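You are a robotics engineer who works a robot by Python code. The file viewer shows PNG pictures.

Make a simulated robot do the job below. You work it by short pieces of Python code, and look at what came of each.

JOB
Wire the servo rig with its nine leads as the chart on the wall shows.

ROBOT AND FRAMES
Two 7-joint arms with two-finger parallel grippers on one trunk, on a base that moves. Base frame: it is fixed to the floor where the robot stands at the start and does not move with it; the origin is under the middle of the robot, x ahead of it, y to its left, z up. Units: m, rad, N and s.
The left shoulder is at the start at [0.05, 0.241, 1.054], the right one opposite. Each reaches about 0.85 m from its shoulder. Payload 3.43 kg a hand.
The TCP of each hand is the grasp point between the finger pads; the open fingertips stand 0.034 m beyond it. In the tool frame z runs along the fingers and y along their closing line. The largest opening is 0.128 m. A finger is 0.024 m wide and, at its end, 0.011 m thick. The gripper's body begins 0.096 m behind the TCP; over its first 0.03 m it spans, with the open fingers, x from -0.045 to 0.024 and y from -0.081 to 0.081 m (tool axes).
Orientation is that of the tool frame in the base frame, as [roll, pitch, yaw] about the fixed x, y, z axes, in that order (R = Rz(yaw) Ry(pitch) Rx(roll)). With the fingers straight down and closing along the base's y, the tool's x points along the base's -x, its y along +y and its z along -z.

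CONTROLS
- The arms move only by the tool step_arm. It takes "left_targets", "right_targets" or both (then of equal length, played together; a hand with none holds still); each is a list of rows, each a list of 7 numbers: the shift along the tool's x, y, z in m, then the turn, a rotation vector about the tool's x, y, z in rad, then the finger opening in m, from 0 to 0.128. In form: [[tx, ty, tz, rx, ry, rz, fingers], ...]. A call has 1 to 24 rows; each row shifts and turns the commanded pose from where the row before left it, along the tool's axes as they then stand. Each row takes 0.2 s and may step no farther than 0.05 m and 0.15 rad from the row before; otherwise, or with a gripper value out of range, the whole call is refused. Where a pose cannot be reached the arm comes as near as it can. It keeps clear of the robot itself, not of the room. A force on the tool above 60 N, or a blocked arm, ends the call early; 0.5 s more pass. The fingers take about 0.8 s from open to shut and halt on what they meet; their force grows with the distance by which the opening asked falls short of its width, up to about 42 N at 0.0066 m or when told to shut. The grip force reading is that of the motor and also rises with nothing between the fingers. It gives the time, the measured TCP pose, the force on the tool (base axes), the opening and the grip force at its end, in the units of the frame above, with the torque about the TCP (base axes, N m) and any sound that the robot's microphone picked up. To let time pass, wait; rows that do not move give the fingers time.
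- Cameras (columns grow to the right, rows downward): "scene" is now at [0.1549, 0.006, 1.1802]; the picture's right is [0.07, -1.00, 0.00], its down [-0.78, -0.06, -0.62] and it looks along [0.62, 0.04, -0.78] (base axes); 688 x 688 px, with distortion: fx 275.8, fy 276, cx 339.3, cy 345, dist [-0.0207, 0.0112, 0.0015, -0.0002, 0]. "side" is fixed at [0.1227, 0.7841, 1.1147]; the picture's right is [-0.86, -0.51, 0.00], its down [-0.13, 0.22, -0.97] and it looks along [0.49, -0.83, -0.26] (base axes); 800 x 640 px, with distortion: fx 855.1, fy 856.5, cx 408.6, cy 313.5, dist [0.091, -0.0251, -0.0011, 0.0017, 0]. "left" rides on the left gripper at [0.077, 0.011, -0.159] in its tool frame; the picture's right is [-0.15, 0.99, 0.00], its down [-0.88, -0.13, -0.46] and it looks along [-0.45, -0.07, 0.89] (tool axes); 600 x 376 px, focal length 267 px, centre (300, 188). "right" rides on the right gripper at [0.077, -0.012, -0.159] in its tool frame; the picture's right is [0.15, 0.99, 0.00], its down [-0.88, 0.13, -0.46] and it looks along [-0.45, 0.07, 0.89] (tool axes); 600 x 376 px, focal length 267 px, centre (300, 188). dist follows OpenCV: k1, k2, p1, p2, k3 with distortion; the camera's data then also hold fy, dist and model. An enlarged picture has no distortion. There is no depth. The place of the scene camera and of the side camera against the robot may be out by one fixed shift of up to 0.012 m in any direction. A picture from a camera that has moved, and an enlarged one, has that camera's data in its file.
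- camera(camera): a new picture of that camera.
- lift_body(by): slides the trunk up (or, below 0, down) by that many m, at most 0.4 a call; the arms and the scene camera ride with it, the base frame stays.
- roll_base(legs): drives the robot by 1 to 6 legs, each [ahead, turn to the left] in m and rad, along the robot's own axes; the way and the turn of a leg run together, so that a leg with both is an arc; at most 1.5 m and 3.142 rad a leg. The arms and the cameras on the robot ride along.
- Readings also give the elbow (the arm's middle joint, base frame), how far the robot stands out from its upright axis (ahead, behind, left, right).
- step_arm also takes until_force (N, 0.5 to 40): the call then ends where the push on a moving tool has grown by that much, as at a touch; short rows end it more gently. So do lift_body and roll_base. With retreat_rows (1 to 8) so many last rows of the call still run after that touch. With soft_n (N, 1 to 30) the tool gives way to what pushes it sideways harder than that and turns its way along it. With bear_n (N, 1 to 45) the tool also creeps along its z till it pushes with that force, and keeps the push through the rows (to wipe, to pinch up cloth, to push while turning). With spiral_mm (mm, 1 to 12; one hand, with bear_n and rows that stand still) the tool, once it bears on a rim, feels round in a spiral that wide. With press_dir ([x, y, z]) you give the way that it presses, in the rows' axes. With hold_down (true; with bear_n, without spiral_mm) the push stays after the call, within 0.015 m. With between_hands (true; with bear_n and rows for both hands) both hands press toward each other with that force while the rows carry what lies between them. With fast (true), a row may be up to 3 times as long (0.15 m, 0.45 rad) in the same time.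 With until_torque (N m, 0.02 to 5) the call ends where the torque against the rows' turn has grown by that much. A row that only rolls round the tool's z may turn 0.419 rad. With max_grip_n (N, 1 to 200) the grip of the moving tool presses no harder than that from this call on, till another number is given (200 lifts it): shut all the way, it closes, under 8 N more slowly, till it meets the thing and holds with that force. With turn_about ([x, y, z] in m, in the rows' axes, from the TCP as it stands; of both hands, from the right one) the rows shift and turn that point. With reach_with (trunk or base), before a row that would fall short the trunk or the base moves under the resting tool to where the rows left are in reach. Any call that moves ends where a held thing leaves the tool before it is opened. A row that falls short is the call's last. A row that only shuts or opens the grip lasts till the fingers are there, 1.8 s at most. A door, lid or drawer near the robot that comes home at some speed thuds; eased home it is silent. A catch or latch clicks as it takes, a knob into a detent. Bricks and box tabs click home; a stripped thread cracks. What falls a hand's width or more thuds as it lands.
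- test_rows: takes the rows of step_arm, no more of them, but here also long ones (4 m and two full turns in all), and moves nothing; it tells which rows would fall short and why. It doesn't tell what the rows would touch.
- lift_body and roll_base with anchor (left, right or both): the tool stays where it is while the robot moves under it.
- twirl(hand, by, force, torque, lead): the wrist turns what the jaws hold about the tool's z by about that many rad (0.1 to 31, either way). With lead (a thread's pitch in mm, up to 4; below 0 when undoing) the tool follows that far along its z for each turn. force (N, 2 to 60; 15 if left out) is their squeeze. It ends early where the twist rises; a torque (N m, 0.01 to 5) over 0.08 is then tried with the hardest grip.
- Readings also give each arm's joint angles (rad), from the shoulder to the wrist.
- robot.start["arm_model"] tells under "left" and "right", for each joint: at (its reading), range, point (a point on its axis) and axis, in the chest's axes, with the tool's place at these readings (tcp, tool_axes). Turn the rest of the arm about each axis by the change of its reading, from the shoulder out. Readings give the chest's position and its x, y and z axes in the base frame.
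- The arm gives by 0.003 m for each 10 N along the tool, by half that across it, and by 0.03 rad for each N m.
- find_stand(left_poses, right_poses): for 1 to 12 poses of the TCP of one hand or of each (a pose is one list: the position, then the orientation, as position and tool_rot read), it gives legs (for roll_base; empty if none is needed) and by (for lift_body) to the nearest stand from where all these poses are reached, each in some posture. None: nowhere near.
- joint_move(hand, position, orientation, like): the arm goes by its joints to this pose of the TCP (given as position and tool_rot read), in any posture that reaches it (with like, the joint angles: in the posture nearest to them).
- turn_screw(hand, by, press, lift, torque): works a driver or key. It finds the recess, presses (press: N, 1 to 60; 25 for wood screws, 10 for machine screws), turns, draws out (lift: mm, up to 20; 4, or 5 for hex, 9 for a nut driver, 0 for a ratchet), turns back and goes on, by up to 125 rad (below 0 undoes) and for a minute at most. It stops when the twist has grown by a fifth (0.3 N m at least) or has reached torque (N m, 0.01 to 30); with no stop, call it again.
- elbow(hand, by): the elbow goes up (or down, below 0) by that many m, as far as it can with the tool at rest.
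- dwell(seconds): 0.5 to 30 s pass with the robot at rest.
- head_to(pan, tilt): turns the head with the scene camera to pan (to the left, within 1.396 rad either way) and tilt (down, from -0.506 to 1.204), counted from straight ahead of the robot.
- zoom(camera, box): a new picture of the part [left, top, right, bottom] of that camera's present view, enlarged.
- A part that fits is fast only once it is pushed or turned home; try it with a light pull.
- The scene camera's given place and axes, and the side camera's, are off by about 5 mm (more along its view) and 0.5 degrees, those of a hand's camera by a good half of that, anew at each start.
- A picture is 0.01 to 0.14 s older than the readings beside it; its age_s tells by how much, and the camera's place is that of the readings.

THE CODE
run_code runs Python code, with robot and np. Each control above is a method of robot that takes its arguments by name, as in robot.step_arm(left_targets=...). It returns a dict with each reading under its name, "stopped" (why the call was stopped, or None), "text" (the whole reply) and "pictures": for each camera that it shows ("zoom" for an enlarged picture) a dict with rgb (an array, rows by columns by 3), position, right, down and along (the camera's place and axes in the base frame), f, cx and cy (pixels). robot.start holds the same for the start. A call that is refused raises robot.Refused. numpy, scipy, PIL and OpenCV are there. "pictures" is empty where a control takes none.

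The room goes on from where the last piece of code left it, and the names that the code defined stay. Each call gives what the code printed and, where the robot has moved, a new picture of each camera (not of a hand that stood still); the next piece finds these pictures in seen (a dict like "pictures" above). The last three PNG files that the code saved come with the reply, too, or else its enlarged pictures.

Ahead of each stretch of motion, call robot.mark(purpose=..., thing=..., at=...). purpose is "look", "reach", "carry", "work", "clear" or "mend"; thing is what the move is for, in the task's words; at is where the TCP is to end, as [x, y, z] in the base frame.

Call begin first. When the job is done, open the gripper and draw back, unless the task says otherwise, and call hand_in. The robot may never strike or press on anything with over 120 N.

Request:
begin()

```text
The code runs in /workdir/runs/start0.
t: 0.0
left_position: [0.4832, 0.1615, 0.9782]
left_tool_rot: [3.141, 0.0, 3.141]
left_force: [-0.5, -0.6, 1.0]
left_wrist_torque: [-0.01, 0.01, -0.01]
left_grip_width: 0.1281
left_grasp_force: 0.0
left_joint angles: [1.782, 0.567, -1.361, 1.531, -1.396, 1.897, -2.129]
left_elbow: [0.3157, 0.3894, 1.1155]
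right_position: [0.3257, -0.179, 1.0407]
right_tool_rot: [3.14, 0.001, 3.141]
right_force: [0.4, -0.2, -0.4]
right_wrist_torque: [-0.02, 0.0, 0.0]
right_grip_width: 0.128
right_grasp_force: 0.0
right_joint angles: [1.904, 0.759, -1.161, 2.012, -1.033, 2.011, -1.714]
right_elbow: [0.2732, -0.4428, 1.1389]
trunk travel left (down, up): [-0.225, 0.176]
robot x, y, heading: [-0.0034, -0.002, 0.004]
stands out: [0.529, 0.28, 0.459, 0.509]
chest position: [0.0004, -0.0003, 1.0543]
chest axes: [[1.0, 0.0, 0.0], [0.0, 1.0, 0.0], [0.0, 0.0, 1.0]]
head pan, tilt: [0.072, 0.901]
at 0 s; pictures: scene, right, left, side
```

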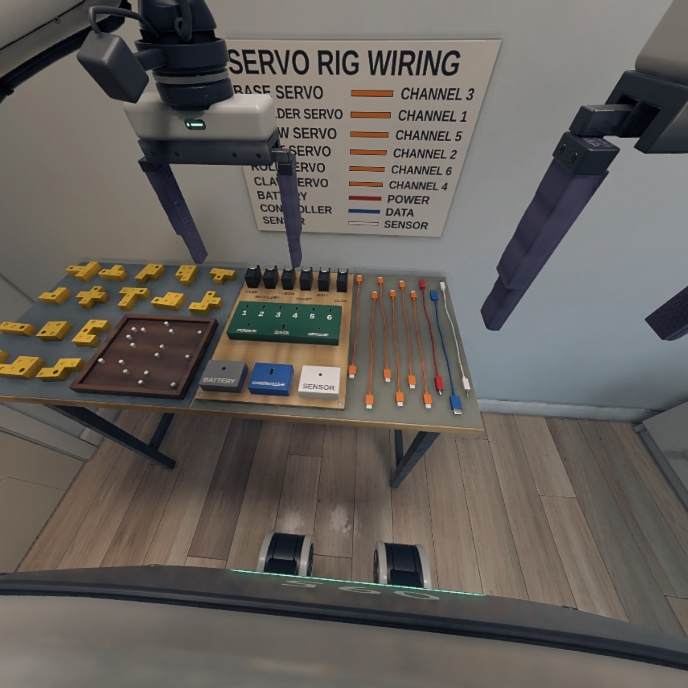

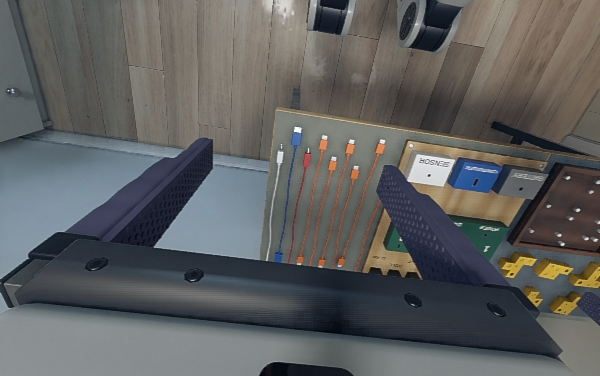

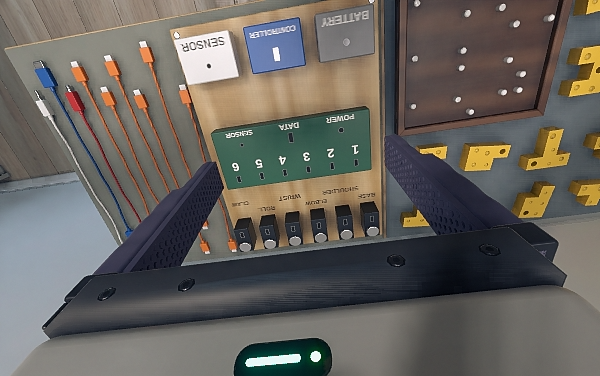

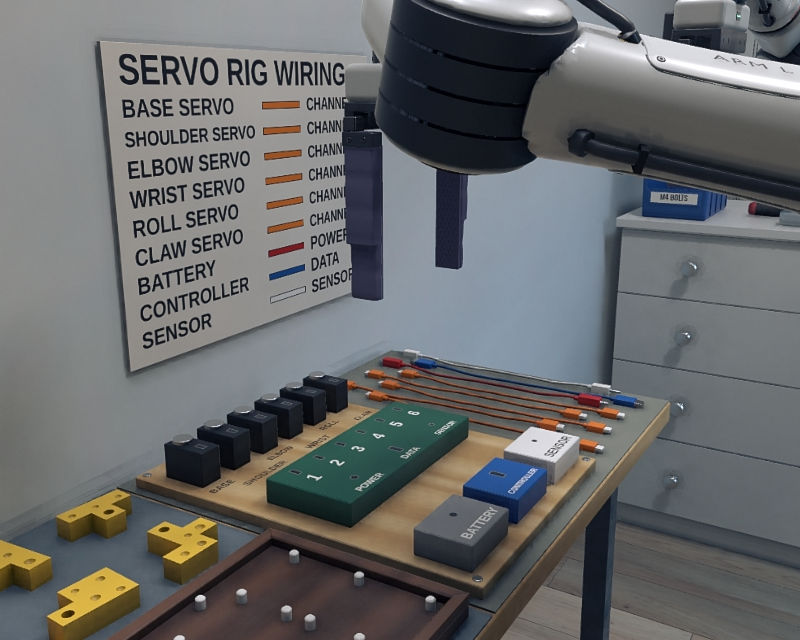

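```python
import numpy as np, cv2
from PIL import Image
print(robot.start.keys())
for k,v in robot.start['pictures'].items():
    print(k,{a:b for a,b in v.items() if a!='rgb'})
print(robot.start['arm_model'])
Z={}
def zm(cam,box,name):
    r=robot.zoom(camera=cam,box=box)
    p=r['pictures']['zoom']
    Z[name]=p
    Image.fromarray(p['rgb']).save(name+'.png')
    print(name,p['rgb'].shape,{a:b for a,b in p.items() if a!='rgb'})
    return p
zm('scene',[210,20,510,260],'chart')
zm('scene',[190,255,365,420],'rig')
zm('scene',[335,265,485,425],'leads')
```

```text
dict_keys(['stopped', 'text', 't', 'left_position', 'left_tool_rot', 'left_force', 'left_wrist_torque', 'left_grip_width', 'left_grasp_force', 'left_joint angles', 'left_elbow', 'right_position', 'right_tool_rot', 'right_force', 'right_wrist_torque', 'right_grip_width', 'right_grasp_force', 'right_joint angles', 'right_elbow', 'trunk travel left (down, up)', 'robot x, y, heading', 'stands out', 'chest position', 'chest axes', 'head pan, tilt', 'pictures', 'arm_model'])
scene {'position': array([0.1549, 0.006 , 1.1802]), 'right': array([ 0.0713, -0.9975,  0.    ]), 'down': array([-0.782 , -0.0559, -0.6207]), 'along': array([ 0.6191,  0.0443, -0.784 ]), 'f': 275.8, 'cx': 339.3, 'cy': 345.0, 'fy': 276.0, 'dist': array([-0.0207,  0.0112,  0.0015, -0.0002,  0.    ]), 'model': 'radial', 'age_s': 0.033}
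right {'position': array([ 0.2491, -0.1912,  1.1993]), 'right': array([-0.1477,  0.9891,  0.0019]), 'down': array([0.88  , 0.1305, 0.4568]), 'along': array([ 0.4515,  0.0692, -0.8896]), 'f': 266.8, 'cx': 300.0, 'cy': 188.0, 'age_s': 0.026}
left {'position': array([0.4031, 0.1731, 1.1361]), 'right': array([ 1.472e-01,  9.891e-01, -3.000e-04]), 'down': array([ 0.8812, -0.1309,  0.4544]), 'along': array([ 0.4494, -0.0672, -0.8908]), 'f': 266.8, 'cx': 300.0, 'cy': 188.0, 'age_s': 0.03}
side {'position': array([0.1227, 0.7841, 1.1147]), 'right': array([-0.8622, -0.5066,  0.    ]), 'down': array([-0.132 ,  0.2246, -0.9655]), 'along': array([ 0.4891, -0.8324, -0.2605]), 'f': 855.1, 'cx': 408.6, 'cy': 313.5, 'fy': 856.5, 'dist': array([ 0.091 , -0.0251, -0.0011,  0.0017,  0.    ]), 'model': 'radial', 'age_s': 0.072}
{'left': {'at': [1.78268, 0.56723, -1.36153, 1.531, -1.39539, 1.89682, -2.1293], 'range': [[-1.15192, 2.96706], [-0.40143, 2.56563], [-2.56563, 2.56563], [0.03491, 2.51327], [-2.86234, 2.86234], [-2.00713, 2.00713], [-3.00197, 3.00197]], 'point': [[0.05, 0.1768, 0.0], [0.05, 0.2412, 0.0], [0.1267, 0.2911, 0.0165], [0.315, 0.3912, 0.0612], [0.3794, 0.3255, 0.0953], [0.4819, 0.1617, 0.1607], [0.4819, 0.1617, 0.1057]], 'axis': [[0.0, -1.0, 0.0], [-0.2102, 0.0, 0.9776], [-0.8246, -0.5373, -0.1773], [0.3148, -0.1752, -0.9328], [-0.5025, 0.803, -0.3204], [0.8478, 0.5303, -0.0005], [0.0004, 0.0003, 1.0]], 'slides': [False, False, False, False, False, False, False], 'tcp': [0.4818, 0.1616, -0.0753], 'tool_axes': [[-1.0, -0.0005, 0.0004], [-0.0005, 1.0, -0.0003], [-0.0004, -0.0003, -1.0]]}, 'right': {'at': [1.90398, 0.75974, -1.16012, 2.01167, -1.03254, 2.00992, -1.71461], 'range': [[-1.15192, 2.96706], [-0.40143, 2.56563], [-2.56563, 2.56563], [0.03491, 2.51327], [-2.86234,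 2.86234], [-2.00713, 2.00713], [-3.00197, 3.00197]], 'point': [[0.05, -0.1767, 0.0], [0.05, -0.2411, 0.0], [0.1137, -0.3052, 0.0221], [0.2717, -0.4414, 0.0852], [0.3005, -0.3622, 0.1354], [0.3268, -0.1796, 0.2225], [0.3269, -0.1795, 0.1675]], 'axis': [[0.0, -1.0, 0.0], [0.3271, 0.0, -0.945], [0.6851, -0.6888, 0.2371], [-0.5598, -0.2895, 0.7764], [0.1292, 0.8951, 0.4268], [-0.9897, 0.1429, -0.0001], [0.0004, 0.0018, -1.0]], 'slides': [False, False, False, False, False, False, False], 'tcp': [0.3269, -0.1792, -0.0135], 'tool_axes': [[-1.0, -0.0005, -0.0004], [-0.0005, 1.0, 0.0018], [0.0004, 0.0018, -1.0]]}}
chart (688, 688, 3) {'position': array([0.1549, 0.006 , 1.1802]), 'right': array([ 0.0713, -0.9975,  0.    ]), 'down': array([-0.782 , -0.0559, -0.6207]), 'along': array([ 0.6191,  0.0443, -0.784 ]), 'f': 625.0, 'cx': 296.2, 'cy': 796.5, 'age_s': 0.033}
rig (688, 688, 3) {'position': array([0.1549, 0.006 , 1.1802]), 'right': array([ 0.0713, -0.9975,  0.    ]), 'down': array([-0.782 , -0.0559, -0.6207]), 'along': array([ 0.6191,  0.0443, -0.784 ]), 'f': 1077.2, 'cx': 587.2, 'cy': 374.4, 'age_s': 0.033}
leads (688, 688, 3) {'position': array([0.1549, 0.006 , 1.1802]), 'right': array([ 0.0713, -0.9975,  0.    ]), 'down': array([-0.782 , -0.0559, -0.6207]), 'along': array([ 0.6191,  0.0443, -0.784 ]), 'f': 1179.0, 'cx': 39.4, 'cy': 344.9, 'age_s': 0.033}
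at 0 s; pictures: chart.png, rig.png, leads.png
```

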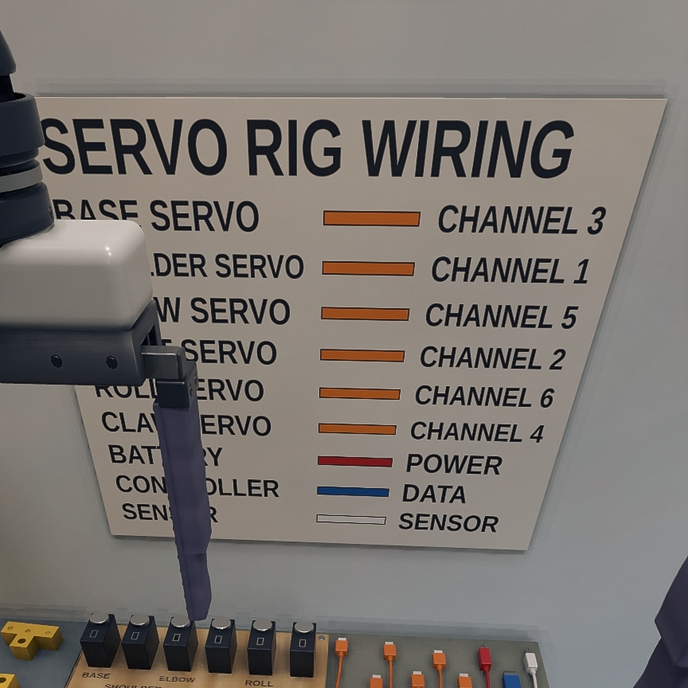

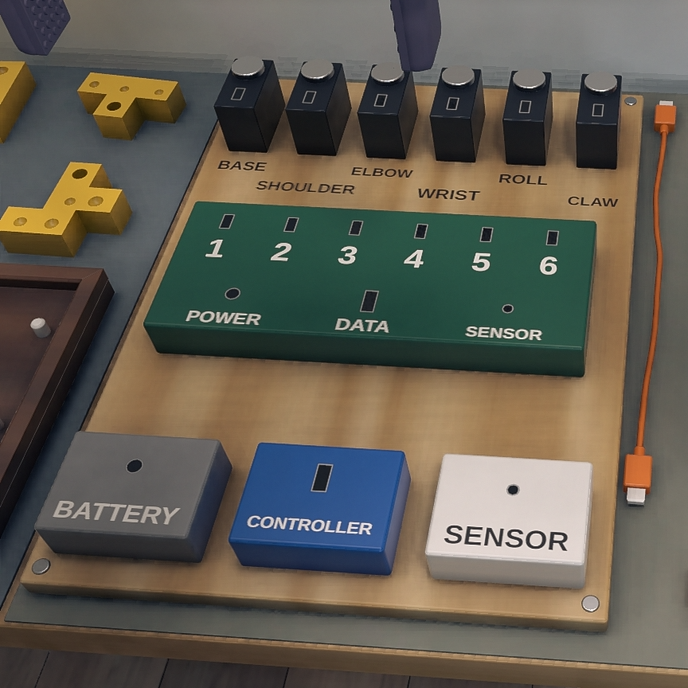

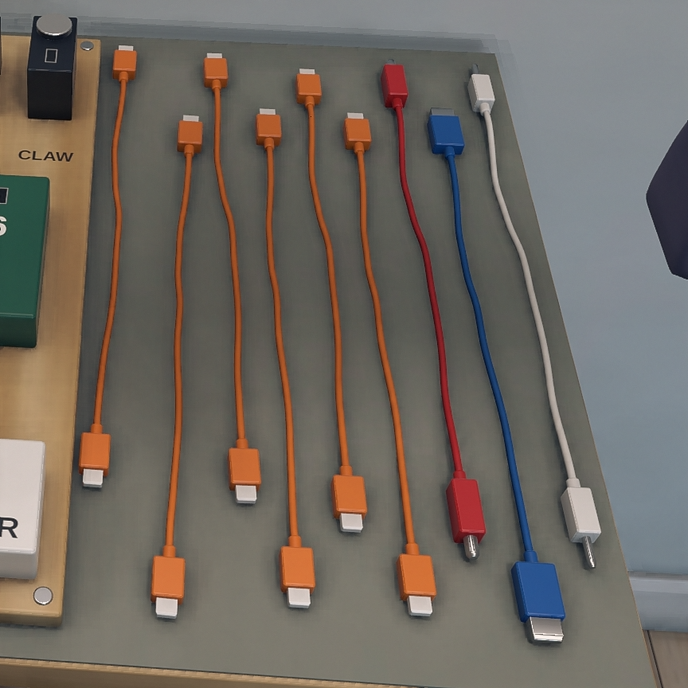

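```python
zm('side',[150,350,490,600],'s_rig')
zm('side',[340,330,660,480],'s_leads')
zm('left',[170,0,400,260],'l_rig')
```

```text
s_rig (640, 800, 3) {'position': array([0.1227, 0.7841, 1.1147]), 'right': array([-0.8622, -0.5066,  0.    ]), 'down': array([-0.132 ,  0.2246, -0.9655]), 'along': array([ 0.4891, -0.8324, -0.2605]), 'f': 2022.9, 'cx': 607.7, 'cy': -58.3, 'age_s': 0.072}
s_leads (640, 800, 3) {'position': array([0.1227, 0.7841, 1.1147]), 'right': array([-0.8622, -0.5066,  0.    ]), 'down': array([-0.132 ,  0.2246, -0.9655]), 'along': array([ 0.4891, -0.8324, -0.2605]), 'f': 2152.7, 'cx': 172.6, 'cy': 90.6, 'age_s': 0.072}
l_rig (376, 600, 3) {'position': array([0.4031, 0.1731, 1.1361]), 'right': array([ 1.472e-01,  9.891e-01, -3.000e-04]), 'down': array([ 0.8812, -0.1309,  0.4544]), 'along': array([ 0.4494, -0.0672, -0.8908]), 'f': 385.8, 'cx': 321.7, 'cy': 271.9, 'age_s': 0.03}
at 0 s; pictures: s_rig.png, s_leads.png, l_rig.png
```

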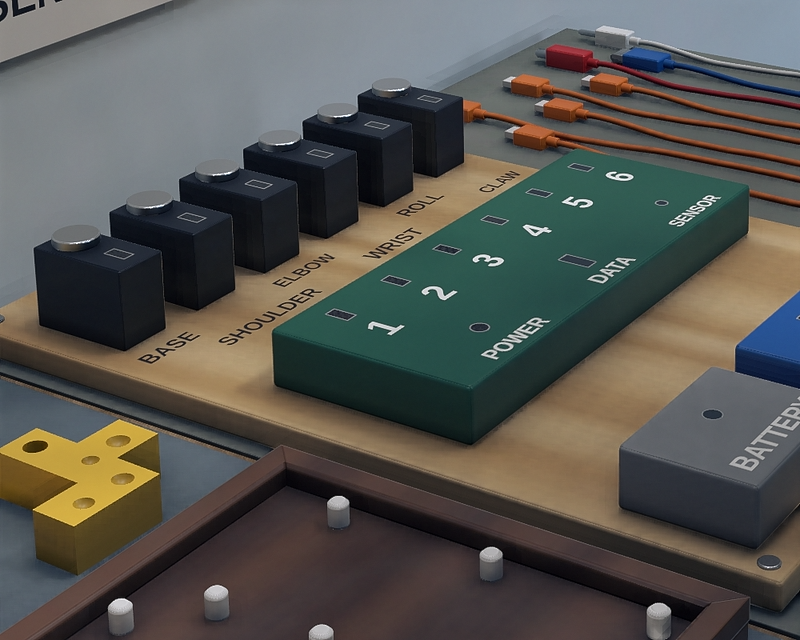

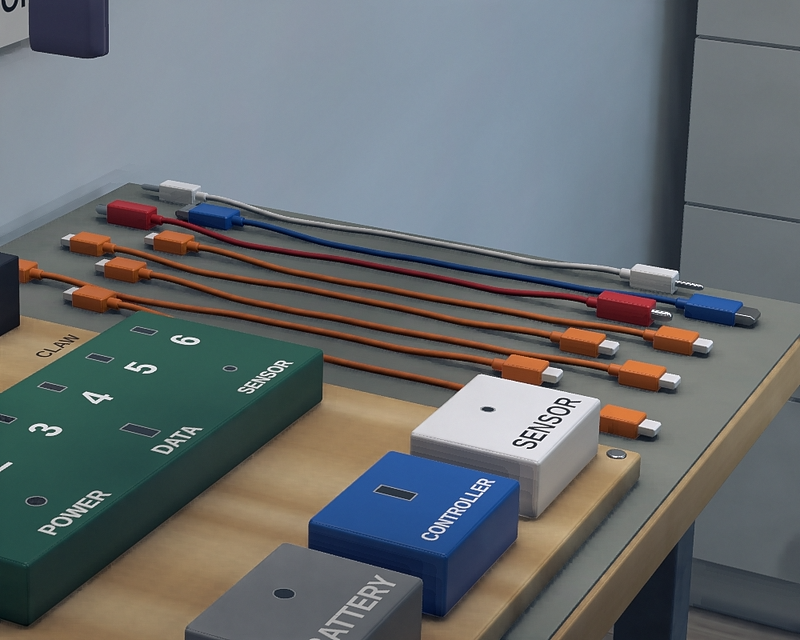

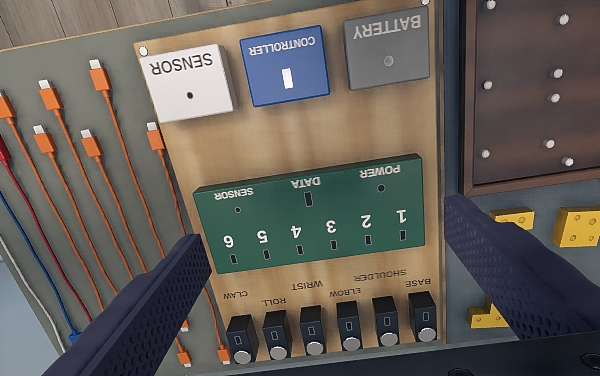

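```python
zm('side',[545,365,665,465],'s_near')
zm('side',[340,335,460,415],'s_far')
zm('left',[20,30,200,130],'l_near')
```

```text
s_near (640, 800, 3) {'position': array([0.1227, 0.7841, 1.1147]), 'right': array([-0.8622, -0.5066,  0.    ]), 'down': array([-0.132 ,  0.2246, -0.9655]), 'along': array([ 0.4891, -0.8324, -0.2605]), 'f': 5502.9, 'cx': -853.8, 'cy': -328.7, 'age_s': 0.072}
s_far (640, 800, 3) {'position': array([0.1227, 0.7841, 1.1147]), 'right': array([-0.8622, -0.5066,  0.    ]), 'down': array([-0.132 ,  0.2246, -0.9655]), 'along': array([ 0.4891, -0.8324, -0.2605]), 'f': 5700.5, 'cx': 457.3, 'cy': -89.0, 'age_s': 0.072}
l_near (376, 600, 3) {'position': array([0.4031, 0.1731, 1.1361]), 'right': array([ 1.472e-01,  9.891e-01, -3.000e-04]), 'down': array([ 0.8812, -0.1309,  0.4544]), 'along': array([ 0.4494, -0.0672, -0.8908]), 'f': 889.2, 'cx': 933.3, 'cy': 548.0, 'age_s': 0.03}
at 0 s; pictures: s_near.png, s_far.png, l_near.png
```

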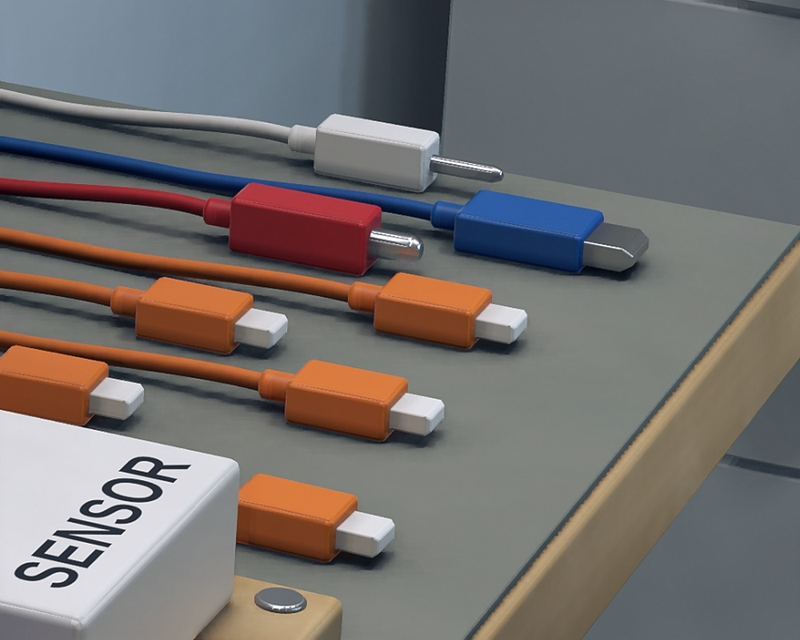

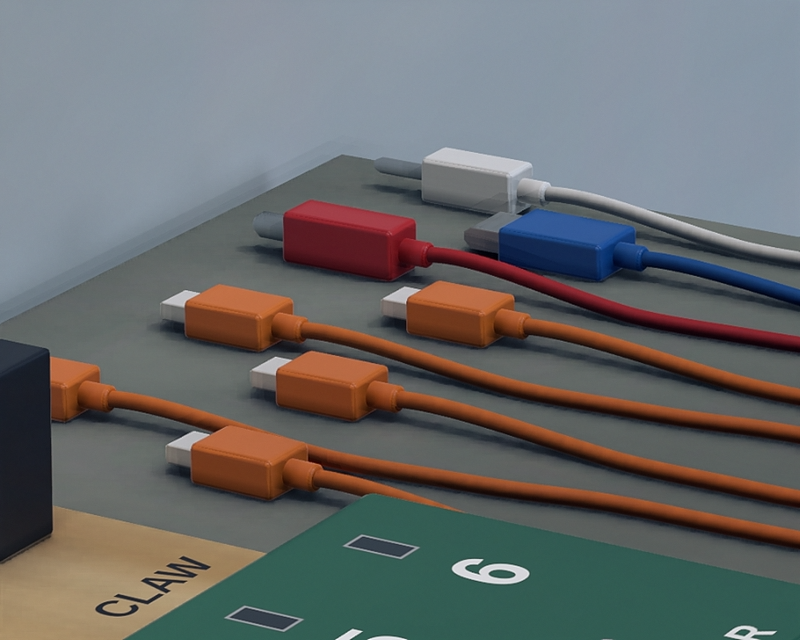

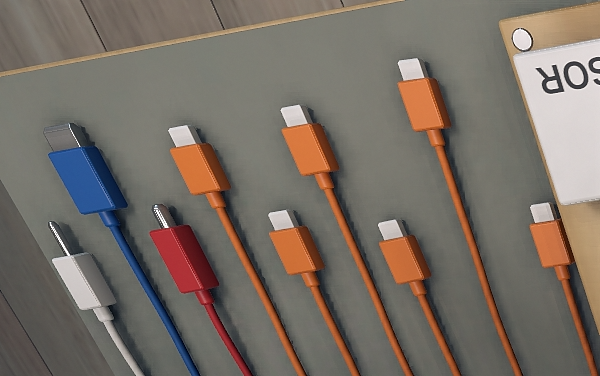

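```python
from scipy.spatial.transform import Rotation as Rot
from scipy.optimize import least_squares
np.set_printoptions(precision=4,suppress=True,linewidth=160)
def camR(p):
    M=np.array([p['right'],p['down'],p['along']]).T
    u,s,vt=np.linalg.svd(M); return u@vt
def ray(p,uv):
    x=(uv[0]-p['cx'])/p['f']; y=(uv[1]-p['cy'])/p.get('fy',p['f'])
    if 'dist' in p:
        x,y=cv2.undistortPoints(np.array([[[x,y]]],float),np.eye(3),np.array(p['dist'],float))[0,0]
    d=camR(p)@np.array([x,y,1.]); return np.array(p['position']),d/np.linalg.norm(d)
def proj(p,X):
    X=np.atleast_2d(X); q=(X-p['position'])@camR(p)
    x=q[:,0]/q[:,2]; y=q[:,1]/q[:,2]
    if 'dist' in p:
        k1,k2,p1,p2,k3=p['dist']; r2=x*x+y*y; a=1+k1*r2+k2*r2*r2+k3*r2**3
        x,y=x*a+2*p1*x*y+p2*(r2+2*x*x), y*a+p1*(r2+2*y*y)+2*p2*x*y
    return np.c_[x*p['f']+p['cx'],y*p.get('fy',p['f'])+p['cy']]
def tri(obs):
    A=np.zeros((3,3)); b=np.zeros(3); rs=[ray(p,uv) for p,uv in obs]
    for o,d in rs:
        M=np.eye(3)-np.outer(d,d); A+=M; b+=M@o
    X=np.linalg.solve(A,b)
    return X,[np.linalg.norm(np.cross(X-o,d)) for o,d in rs]
def onz(p,uv,z):
    o,d=ray(p,uv); return o+d*(z-o[2])/d[2]
pts={'base':[(238,94),(119,254),(425,310)],'claw':[(598,110),(430,99),(241,334)],
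'1':[(227,221),(341,315),(402,235)],'6':[(552,238),(581,167),(233,259)],
'power':[(232,293),(480,327),(381,188)],'data':[(370,301),(577,261),(308,199)],'sensor':[(507,309),(661,203),(237,210)],
'batt':[(134,466),(712,414),(388,61)]}
for k,v in pts.items():
    X,e=tri([(Z['rig'],v[0]),(Z['s_rig'],v[1]),(Z['l_rig'],v[2])]); print(k,X,np.array(e))
for k,v in {'ctl':[(322,478),(395,493),(288,78)],'sen':[(513,490),(487,409),(190,95)]}.items():
    X,e=tri([(Z['rig'],v[0]),(Z['s_leads'],v[1]),(Z['l_rig'],v[2])]); print(k,X,np.array(e))
for k,v in {'w_tip':[(590,568),(502,174),(52,222)],'r_tip':[(472,559),(421,247),(158,205)],'o6':[(421,614),(520,322),(178,127)],'o2':[(166,616),(387,532),(408,61)]}.items():
    X,e=tri([(Z['leads'],v[0]),(Z['s_near'],v[1]),(Z['l_near'],v[2])]); print(k,X,np.array(e))
for k,v in {'w_tipf':[(475,64),(376,165)],'r_tip':[(392,58),(255,226)],'o6':[(355,113),(386,300)],'o2':[(191,116),(170,448)]}.items():
    X,e=tri([(Z['leads'],v[0]),(Z['s_far'],v[1])]); print(k,X,np.array(e))
zm('right',[260,110,400,198],'r_near')
zm('right',[390,135,560,241],'r_boxes')
```

```text
base [0.6516 0.249  0.7886] [0.0057 0.0064 0.01  ]
claw [0.6521 0.0413 0.7886] [0.0068 0.0055 0.0099]
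1 [0.5602 0.2306 0.7789] [0.003  0.0039 0.0054]
6 [0.5603 0.0564 0.7791] [0.003  0.0037 0.005 ]
power [0.5091 0.2133 0.7797] [0.0027 0.0037 0.0048]
data [0.5094 0.1434 0.779 ] [0.0029 0.0037 0.0048]
sensor [0.5095 0.0739 0.779 ] [0.0025 0.0037 0.0043]
batt [0.4047 0.2275 0.7796] [0.0017 0.0034 0.0037]
ctl [0.4046 0.1437 0.7796] [0.0026 0.0031 0.0038]
sen [0.4047 0.0591 0.7794] [0.0027 0.0032 0.0037]
w_tip [ 0.3976 -0.1986  0.7475] [0.0027 0.003  0.0035]
r_tip [ 0.398  -0.151   0.7483] [0.0029 0.0032 0.0037]
o6 [ 0.3723 -0.1275  0.7473] [0.0027 0.003  0.0034]
o2 [ 0.364  -0.0269  0.7478] [0.0024 0.0026 0.0029]
w_tipf [ 0.7246 -0.2067  0.7453] [0.0006 0.0006]
r_tip [ 0.7253 -0.1591  0.7456] [0. 0.]
o6 [ 0.6776 -0.1335  0.7446] [0.001 0.001]
o2 [ 0.6688 -0.042   0.7444] [0.001 0.001]
r_near (376, 600, 3) {'position': array([ 0.2491, -0.1912,  1.1993]), 'right': array([-0.1477,  0.9891,  0.0019]), 'down': array([0.88  , 0.1305, 0.4568]), 'along': array([ 0.4515,  0.0692, -0.8896]), 'f': 1139.8, 'cx': 171.8, 'cy': 333.3, 'age_s': 0.026}
r_boxes (376, 600, 3) {'position': array([ 0.2491, -0.1912,  1.1993]), 'right': array([-0.1477,  0.9891,  0.0019]), 'down': array([0.88  , 0.1305, 0.4568]), 'along': array([ 0.4515,  0.0692, -0.8896]), 'f': 941.5, 'cx': -317.6, 'cy': 188.0, 'age_s': 0.026}
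at 0 s; pictures: r_near.png, r_boxes.png
```

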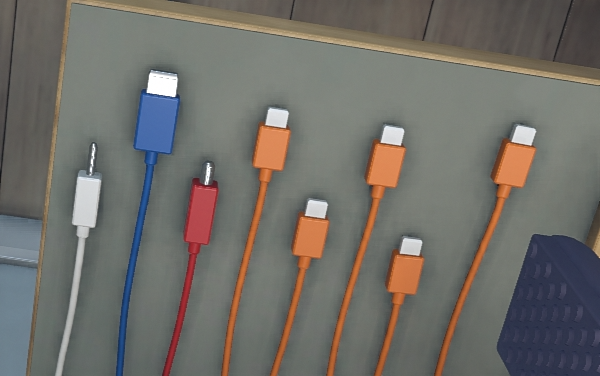

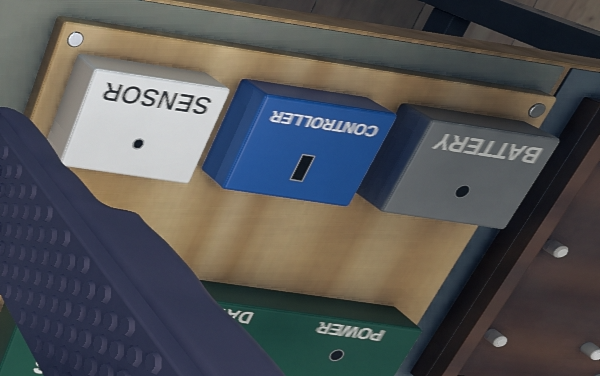

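```python
S0={}
for i,n in enumerate(['base','shoulder','elbow','wrist','roll','claw']): S0[n]=np.array([0.645,0.247-i*0.0412,0.795])
for i in range(6): S0[str(i+1)]=np.array([0.560,0.2306-i*0.03484,0.779])
S0.update(power=np.array([0.509,0.2133,0.779]),data=np.array([0.509,0.1434,0.779]),sensor=np.array([0.509,0.0739,0.779]),
 batt=np.array([0.4047,0.2275,0.7795]),ctl=np.array([0.4047,0.1437,0.7795]),sen=np.array([0.4047,0.0591,0.7795]))
SZ={'scene':(688,688),'side':(800,640),'left':(600,376),'right':(600,376)}
def zat(cam,X,full,k=6.0):
    uv=proj(full,X)[0]; w,h=SZ[cam]; bw,bh=w/k,h/k
    l=float(np.clip(uv[0]-bw/2,0,w-bw)); t=float(np.clip(uv[1]-bh/2,0,h-bh))
    return robot.zoom(camera=cam,box=[l,t,l+bw,t+bh])['pictures']['zoom']
P0=robot.start['pictures']
a=zat('left',S0['shoulder'],P0['left']); b=zat('left',S0['roll'],P0['left']); c=zat('left',S0['2'],P0['left']); d=zat('left',S0['5'],P0['left'])
Image.fromarray(np.vstack([np.hstack([b['rgb'],a['rgb']]),np.hstack([d['rgb'],c['rgb']])])).save('a.png')
Z['l_sh']=a;Z['l_ro']=b;Z['l_2']=c;Z['l_5']=d
for q in (a,b): print({x:y for x,y in q.items() if x!='rgb'})
a=zat('scene',(S0['3']+S0['wrist'])/2,P0['scene']); Z['sc_back']=a; Image.fromarray(a['rgb']).save('b.png')
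a=zat('side',S0['shoulder'],P0['side']); Z['si_sh']=a; Image.fromarray(a['rgb']).save('c.png')
```

```text
{'position': array([0.4031, 0.1731, 1.1361]), 'right': array([ 0.1472,  0.9891, -0.0003]), 'down': array([ 0.8812, -0.1309,  0.4544]), 'along': array([ 0.4494, -0.0672, -0.8908]), 'f': 1599.7, 'cx': 34.3, 'cy': -22.2, 'age_s': 0.03}
{'position': array([0.4031, 0.1731, 1.1361]), 'right': array([ 0.1472,  0.9891, -0.0003]), 'down': array([ 0.8812, -0.1309,  0.4544]), 'along': array([ 0.4494, -0.0672, -0.8908]), 'f': 1599.7, 'cx': 506.9, 'cy': -79.8, 'age_s': 0.03}
at 0 s; pictures: a.png, b.png, c.png
```

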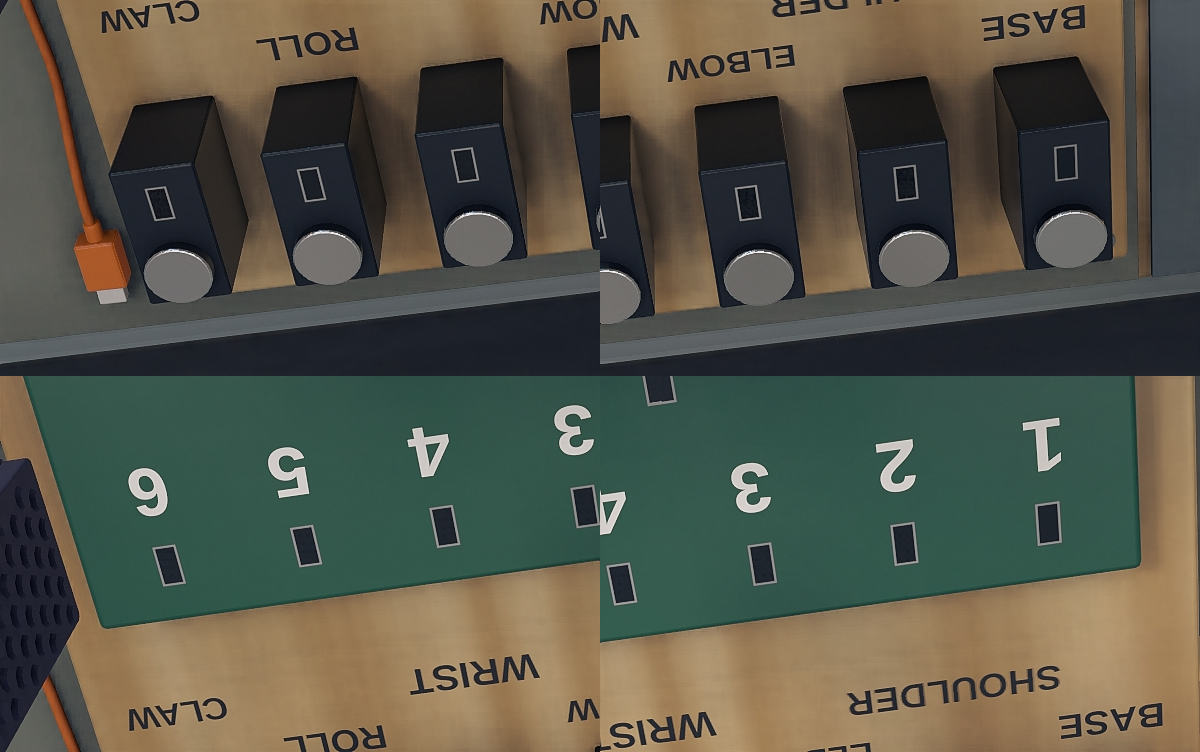

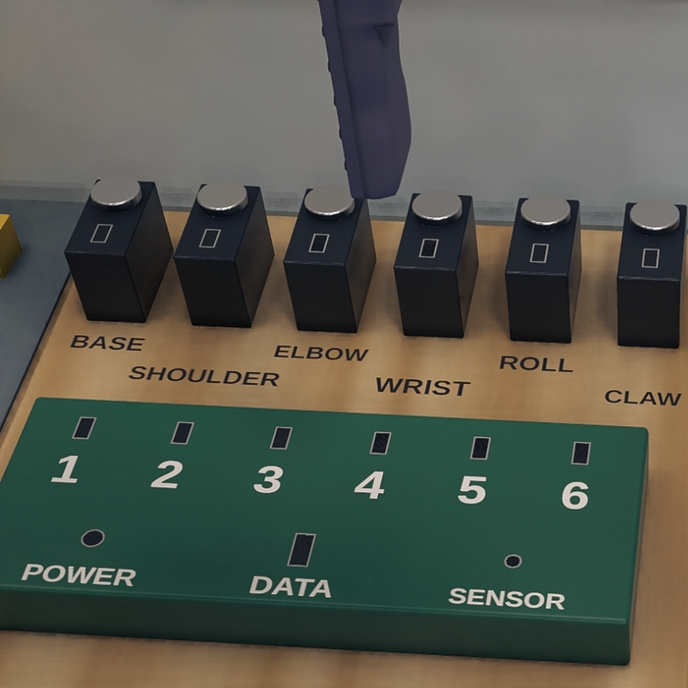

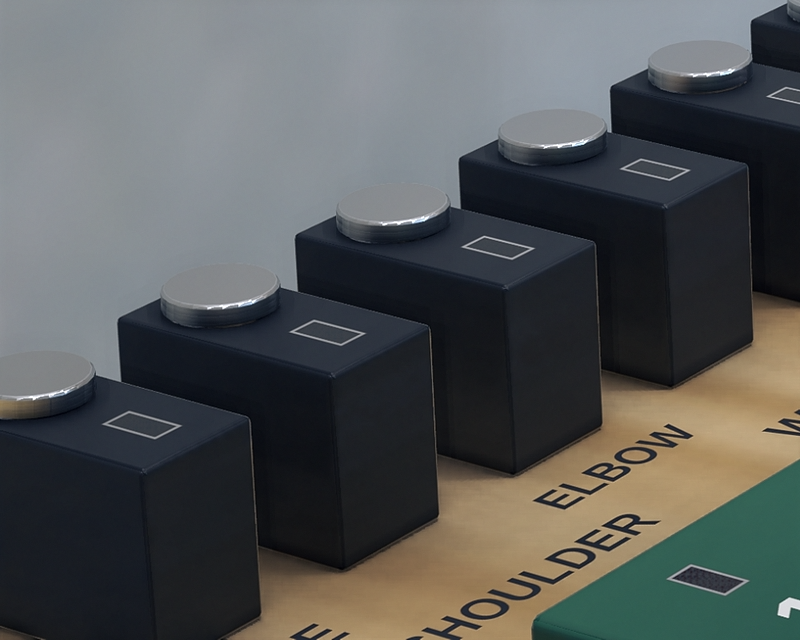

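```python
def rect(p,c,half=0.012,res=0.0001,ax=(np.array([0,-1.,0]),np.array([-1.,0,0])),half2=None):
    n=int(round(half/res)); m=n if half2 is None else int(round(half2/res))
    g=(np.arange(2*n+1)-n)*res; h=(np.arange(2*m+1)-m)*res
    U,V=np.meshgrid(g,h); X=np.array(c)+U[...,None]*ax[0]+V[...,None]*ax[1]
    uv=proj(p,X.reshape(-1,3)).reshape(X.shape[0],X.shape[1],2).astype(np.float32)
    return cv2.remap(p['rgb'],uv[...,0]-0.5,uv[...,1]-0.5,cv2.INTER_CUBIC),X
ZS={}
rows=[]
for cam in ['scene','side','left']:
    r=[]
    for n in S0:
        p=zat(cam,S0[n],P0[cam]); ZS[cam,n]=p
        im,_=rect(p,S0[n],0.016,0.0002); r.append(im)
    rows.append(np.hstack(r[:9])); rows.append(np.hstack(r[9:]))
r=[]
for n in list(S0)[9:]:
    p=zat('right',S0[n],P0['right']); ZS['right',n]=p
    im,_=rect(p,S0[n],0.016,0.0002); r.append(im)
rows.append(np.hstack(r))
Image.fromarray(np.vstack(rows)).save('a.png')
```

```text
at 0 s; pictures: a.png
```

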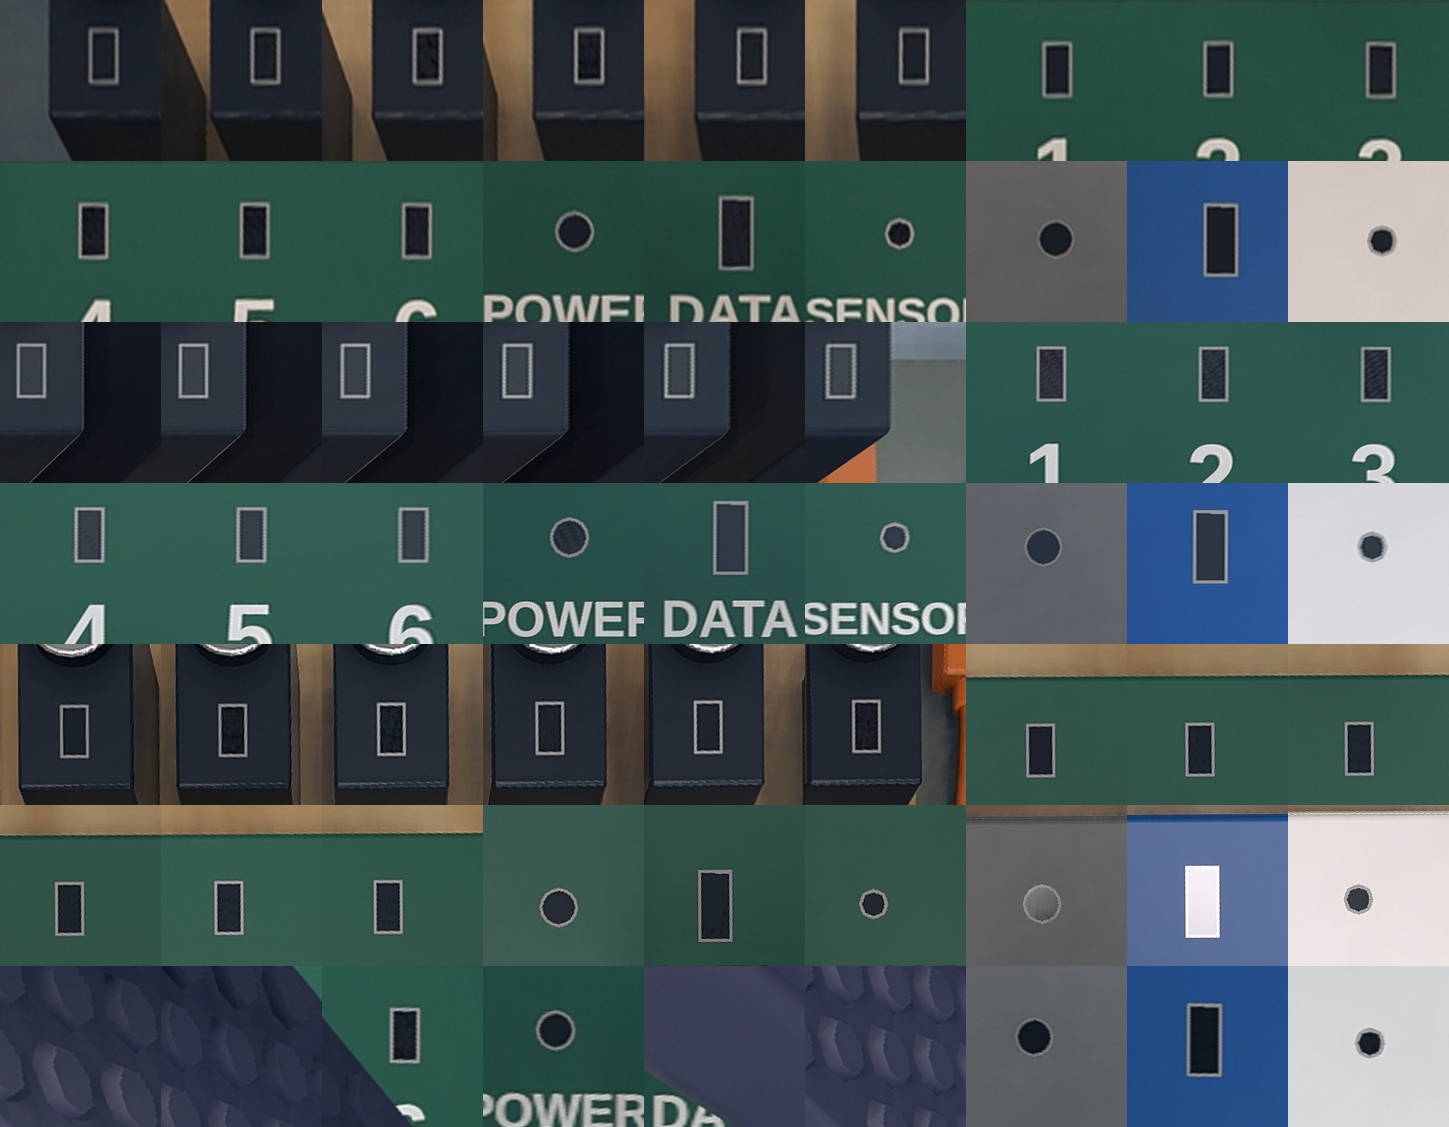

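```python
KIND={n:'o' for n in S0}; KIND.update(power='r',batt='r',data='b',ctl='b',sensor='w',sen='w')
RIM={'o':(0.0059,0.0110),'b':(0.0069,0.0145),'r':(0.0078,),'w':(0.0058,)}
def templ(kind,res):
    n=int(0.0095/res); g=(np.arange(2*n+1)-n)*res; U,V=np.meshgrid(g,g); d=RIM[kind]
    sd=np.maximum(abs(U)-d[0]/2,abs(V)-d[1]/2) if len(d)==2 else np.hypot(U,V)-d[0]/2
    T=np.exp(-(sd/0.00025)**2)+np.exp(-((sd+0.0007)/0.00025)**2)
    keep=sd<0.0014; r=np.where(keep.any(1))[0]; c=np.where(keep.any(0))[0]
    return T[r[0]:r[-1]+1,c[0]:c[-1]+1].astype(np.float32)
def findsock(p,c,kind,srch=0.011,res=0.0001):
    im,X=rect(p,c,srch+0.009,res); g=cv2.GaussianBlur(im.astype(np.float32),(0,0),1.0)
    G=np.sqrt((cv2.Sobel(g,-1,1,0)**2+cv2.Sobel(g,-1,0,1)**2).sum(2)); G=np.sqrt(G)
    T=templ(kind,res); M=cv2.matchTemplate(G,T,cv2.TM_CCOEFF_NORMED)
    ci,cj=M.shape[0]//2,M.shape[1]//2; k=int(srch/res); M=M[ci-k:ci+k+1,cj-k:cj+k+1]
    i,j=np.unravel_index(M[1:-1,1:-1].argmax(),(M.shape[0]-2,M.shape[1]-2)); i+=1;j+=1
    di=0.5*(M[i-1,j]-M[i+1,j])/(M[i-1,j]-2*M[i,j]+M[i+1,j]); dj=0.5*(M[i,j-1]-M[i,j+1])/(M[i,j-1]-2*M[i,j]+M[i,j+1])
    Xc=np.array(c)+np.array([-(i+di-k)*res,-(j+dj-k)*res,0])
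    return Xc,float(M[i,j])
OBS=[]
for (cam,n),p in ZS.items():
    if cam=='right' and n in ('4','5','data','sensor'): continue
    Xc,s=findsock(p,S0[n],KIND[n]); OBS.append((cam,n,p,proj(p,Xc)[0],s))
print([(c,n,round(s,2)) for c,n,p,uv,s in OBS])
names=list(S0); cams=['scene','side','left','right']
def corr(p,e):
    q=dict(p); R=camR(p); R2=R@Rot.from_rotvec(e[3:]).as_matrix()
    q['position']=np.array(p['position'])+R@e[:3]; q['right'],q['down'],q['along']=R2.T; return q
def rigpts(g):
    x0,y0,yaw,zs,zb,zx,xs,ds,ys,dc,xp,dp,xb,db=g
    L={}
    for i,n in enumerate(names[:6]): L[n]=(xs,ys+(2.5-i)*ds,zs)
    for i in range(6): L[str(i+1)]=(0,(2.5-i)*dc,zb)
    for i,n in enumerate(['power','data','sensor']): L[n]=(xp,(1-i)*dp,zb)
    for i,n in enumerate(['batt','ctl','sen']): L[n]=(xb,(1-i)*db,zx)
    R=Rot.from_euler('z',yaw).as_matrix()
    return {n:R@np.array(v)+[x0,y0,0] for n,v in L.items()}
g0=np.array([0.56,0.1435,0,0.795,0.779,0.779,0.085,0.0412,0,0.0348,-0.051,0.07,-0.155,0.084])
SIG={'scene':[.006,.006,.008,.006,.006,.006],'side':[.006,.006,.008,.006,.006,.006],'left':[.002,.002,.003,.004,.004,.004],'right':[.002,.002,.003,.004,.004,.004]}
def res(v):
    L=rigpts(v[:14]); E={c:v[14+6*i:20+6*i] for i,c in enumerate(cams)}; r=[]
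    for c,n,p,uv,s in OBS: r+=list((proj(corr(p,E[c]),L[n])[0]-uv)/0.3)
    for c in cams: r+=list(E[c]/SIG[c])
    return np.array(r)
sol=least_squares(res,np.r_[g0,np.zeros(24)],loss='soft_l1',x_scale=0.001)
print(sol.x[:14]); print(sol.x[14:].reshape(4,6)); r=res(sol.x)[:-24]*0.3; print(r.std(),abs(r).max())
C=np.linalg.inv(sol.jac.T@sol.jac); print(np.sqrt(np.diag(C))[:14])
S=rigpts(sol.x[:14]); E={c:sol.x[14+6*i:20+6*i] for i,c in enumerate(cams)}
for n in S: print(n,S[n])
```

```text
[('scene', 'base', 0.83), ('scene', 'shoulder', 0.85), ('scene', 'elbow', 0.83), ('scene', 'wrist', 0.86), ('scene', 'roll', 0.87), ('scene', 'claw', 0.86), ('scene', '1', 0.88), ('scene', '2', 0.88), ('scene', '3', 0.87), ('scene', '4', 0.88), ('scene', '5', 0.87), ('scene', '6', 0.88), ('scene', 'power', 0.9), ('scene', 'data', 0.88), ('scene', 'sensor', 0.88), ('scene', 'batt', 0.82), ('scene', 'ctl', 0.91), ('scene', 'sen', 0.88), ('side', 'base', 0.95), ('side', 'shoulder', 0.95), ('side', 'elbow', 0.95), ('side', 'wrist', 0.93), ('side', 'roll', 0.92), ('side', 'claw', 0.9), ('side', '1', 0.9), ('side', '2', 0.9), ('side', '3', 0.89), ('side', '4', 0.92), ('side', '5', 0.92), ('side', '6', 0.9), ('side', 'power', 0.92), ('side', 'data', 0.88), ('side', 'sensor', 0.89), ('side', 'batt', 0.85), ('side', 'ctl', 0.89), ('side', 'sen', 0.85), ('left', 'base', 0.89), ('left', 'shoulder', 0.87), ('left', 'elbow', 0.88), ('left', 'wrist', 0.88), ('left', 'roll', 0.88), ('left', 'claw', 0.88), ('left', '1', 0.91), ('left', '2', 0.92), ('left', '3', 0.9), ('left', '4', 0.92), ('left', '5', 0.92), ('left', '6', 0.91), ('left', 'power', 0.92), ('left', 'data', 0.92), ('left', 'sensor', 0.93), ('left', 'batt', 0.88), ('left', 'ctl', 0.77), ('left', 'sen', 0.93), ('right', '6', 0.92), ('right',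 'power', 0.93), ('right', 'batt', 0.84), ('right', 'ctl', 0.89), ('right', 'sen', 0.87)]
[ 0.5588  0.1437  0.0012  0.7858  0.7758  0.7759  0.0948  0.0421 -0.      0.0351 -0.0511  0.0701 -0.1564  0.0852]
[[ 0.0005 -0.     -0.0003 -0.0077 -0.0054 -0.0017]
 [ 0.0028  0.0047 -0.0012  0.      0.002  -0.0031]
 [-0.0003  0.0027 -0.0019  0.001  -0.0026  0.0035]
 [ 0.0006 -0.0012  0.0015  0.0029 -0.0013 -0.0077]]
0.11472556336794454 0.44431430060461713
[0.0027 0.0018 0.003  0.0033 0.0033 0.0033 0.0006 0.0003 0.     0.0002 0.0003 0.0004 0.001  0.0005]
base [0.6534 0.249  0.7858]
shoulder [0.6535 0.2069 0.7858]
elbow [0.6535 0.1648 0.7858]
wrist [0.6536 0.1227 0.7858]
roll [0.6536 0.0806 0.7858]
claw [0.6537 0.0385 0.7858]
1 [0.5587 0.2314 0.7758]
2 [0.5587 0.1963 0.7758]
3 [0.5588 0.1612 0.7758]
4 [0.5588 0.1261 0.7758]
5 [0.5588 0.0911 0.7758]
6 [0.5589 0.056  0.7758]
power [0.5076 0.2138 0.7758]
data [0.5076 0.1436 0.7758]
sensor [0.5077 0.0735 0.7758]
batt [0.4023 0.2287 0.7759]
ctl [0.4024 0.1435 0.7759]
sen [0.4025 0.0583 0.7759]
at 0 s; pictures: none, as the robot has not moved
```

```python
def Rof(rpy): return Rot.from_euler('xyz',rpy).as_matrix()
st=robot.start
TL=np.array(st['left_position']); RL=Rof(st['left_tool_rot']); TR=np.array(st['right_position']); RR=Rof(st['right_tool_rot'])
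print(repr(st['left_position']),repr(st['left_tool_rot']),repr(P0['left']['position']))
def draw(p,Xs,col=(255,255,0),closed=True,img=None):
    im=p['rgb'].copy() if img is None else img
    uv=proj(p,np.array(Xs))-0.5
    cv2.polylines(im,[np.round(uv*16).astype(np.int32)],closed,col,1,cv2.LINE_AA,4); return im
def fingerbox(T,R,s,w=0.128):
    q=[(-.012,s*w/2,.034),(.012,s*w/2,.034),(.012,s*(w/2+.011),.034),(-.012,s*(w/2+.011),.034)]
    return [T+R@np.array(a) for a in q]
p=corr(zat('side',TL+[0,0,0.02],P0['side'],3.0),E['side']); Z['si_f']=p
im=p['rgb'].copy()
for s in (1,-1): draw(p,fingerbox(TL,RL,s),img=im)
Image.fromarray(im).save('a.png')
p=corr(zat('side',TL+[0,0.06,-0.015],P0['side'],6.0),E['side']); Z['si_f2']=p
im=p['rgb'].copy()
for s in (1,-1): draw(p,fingerbox(TL,RL,s),img=im)
Image.fromarray(im).save('b.png')
p=corr(zat('scene',TL+[0,0,0.08],P0['scene'],2.2),E['scene']); Z['sc_f']=p
im=p['rgb'].copy()
for s in (1,-1): draw(p,fingerbox(TL,RL,s),img=im)
Image.fromarray(im).save('c.png')
```

```text
[0.4832, 0.1615, 0.9782] [3.141, 0.0, 3.141] array([0.4031, 0.1731, 1.1361])
at 0 s; pictures: a.png, b.png, c.png
```

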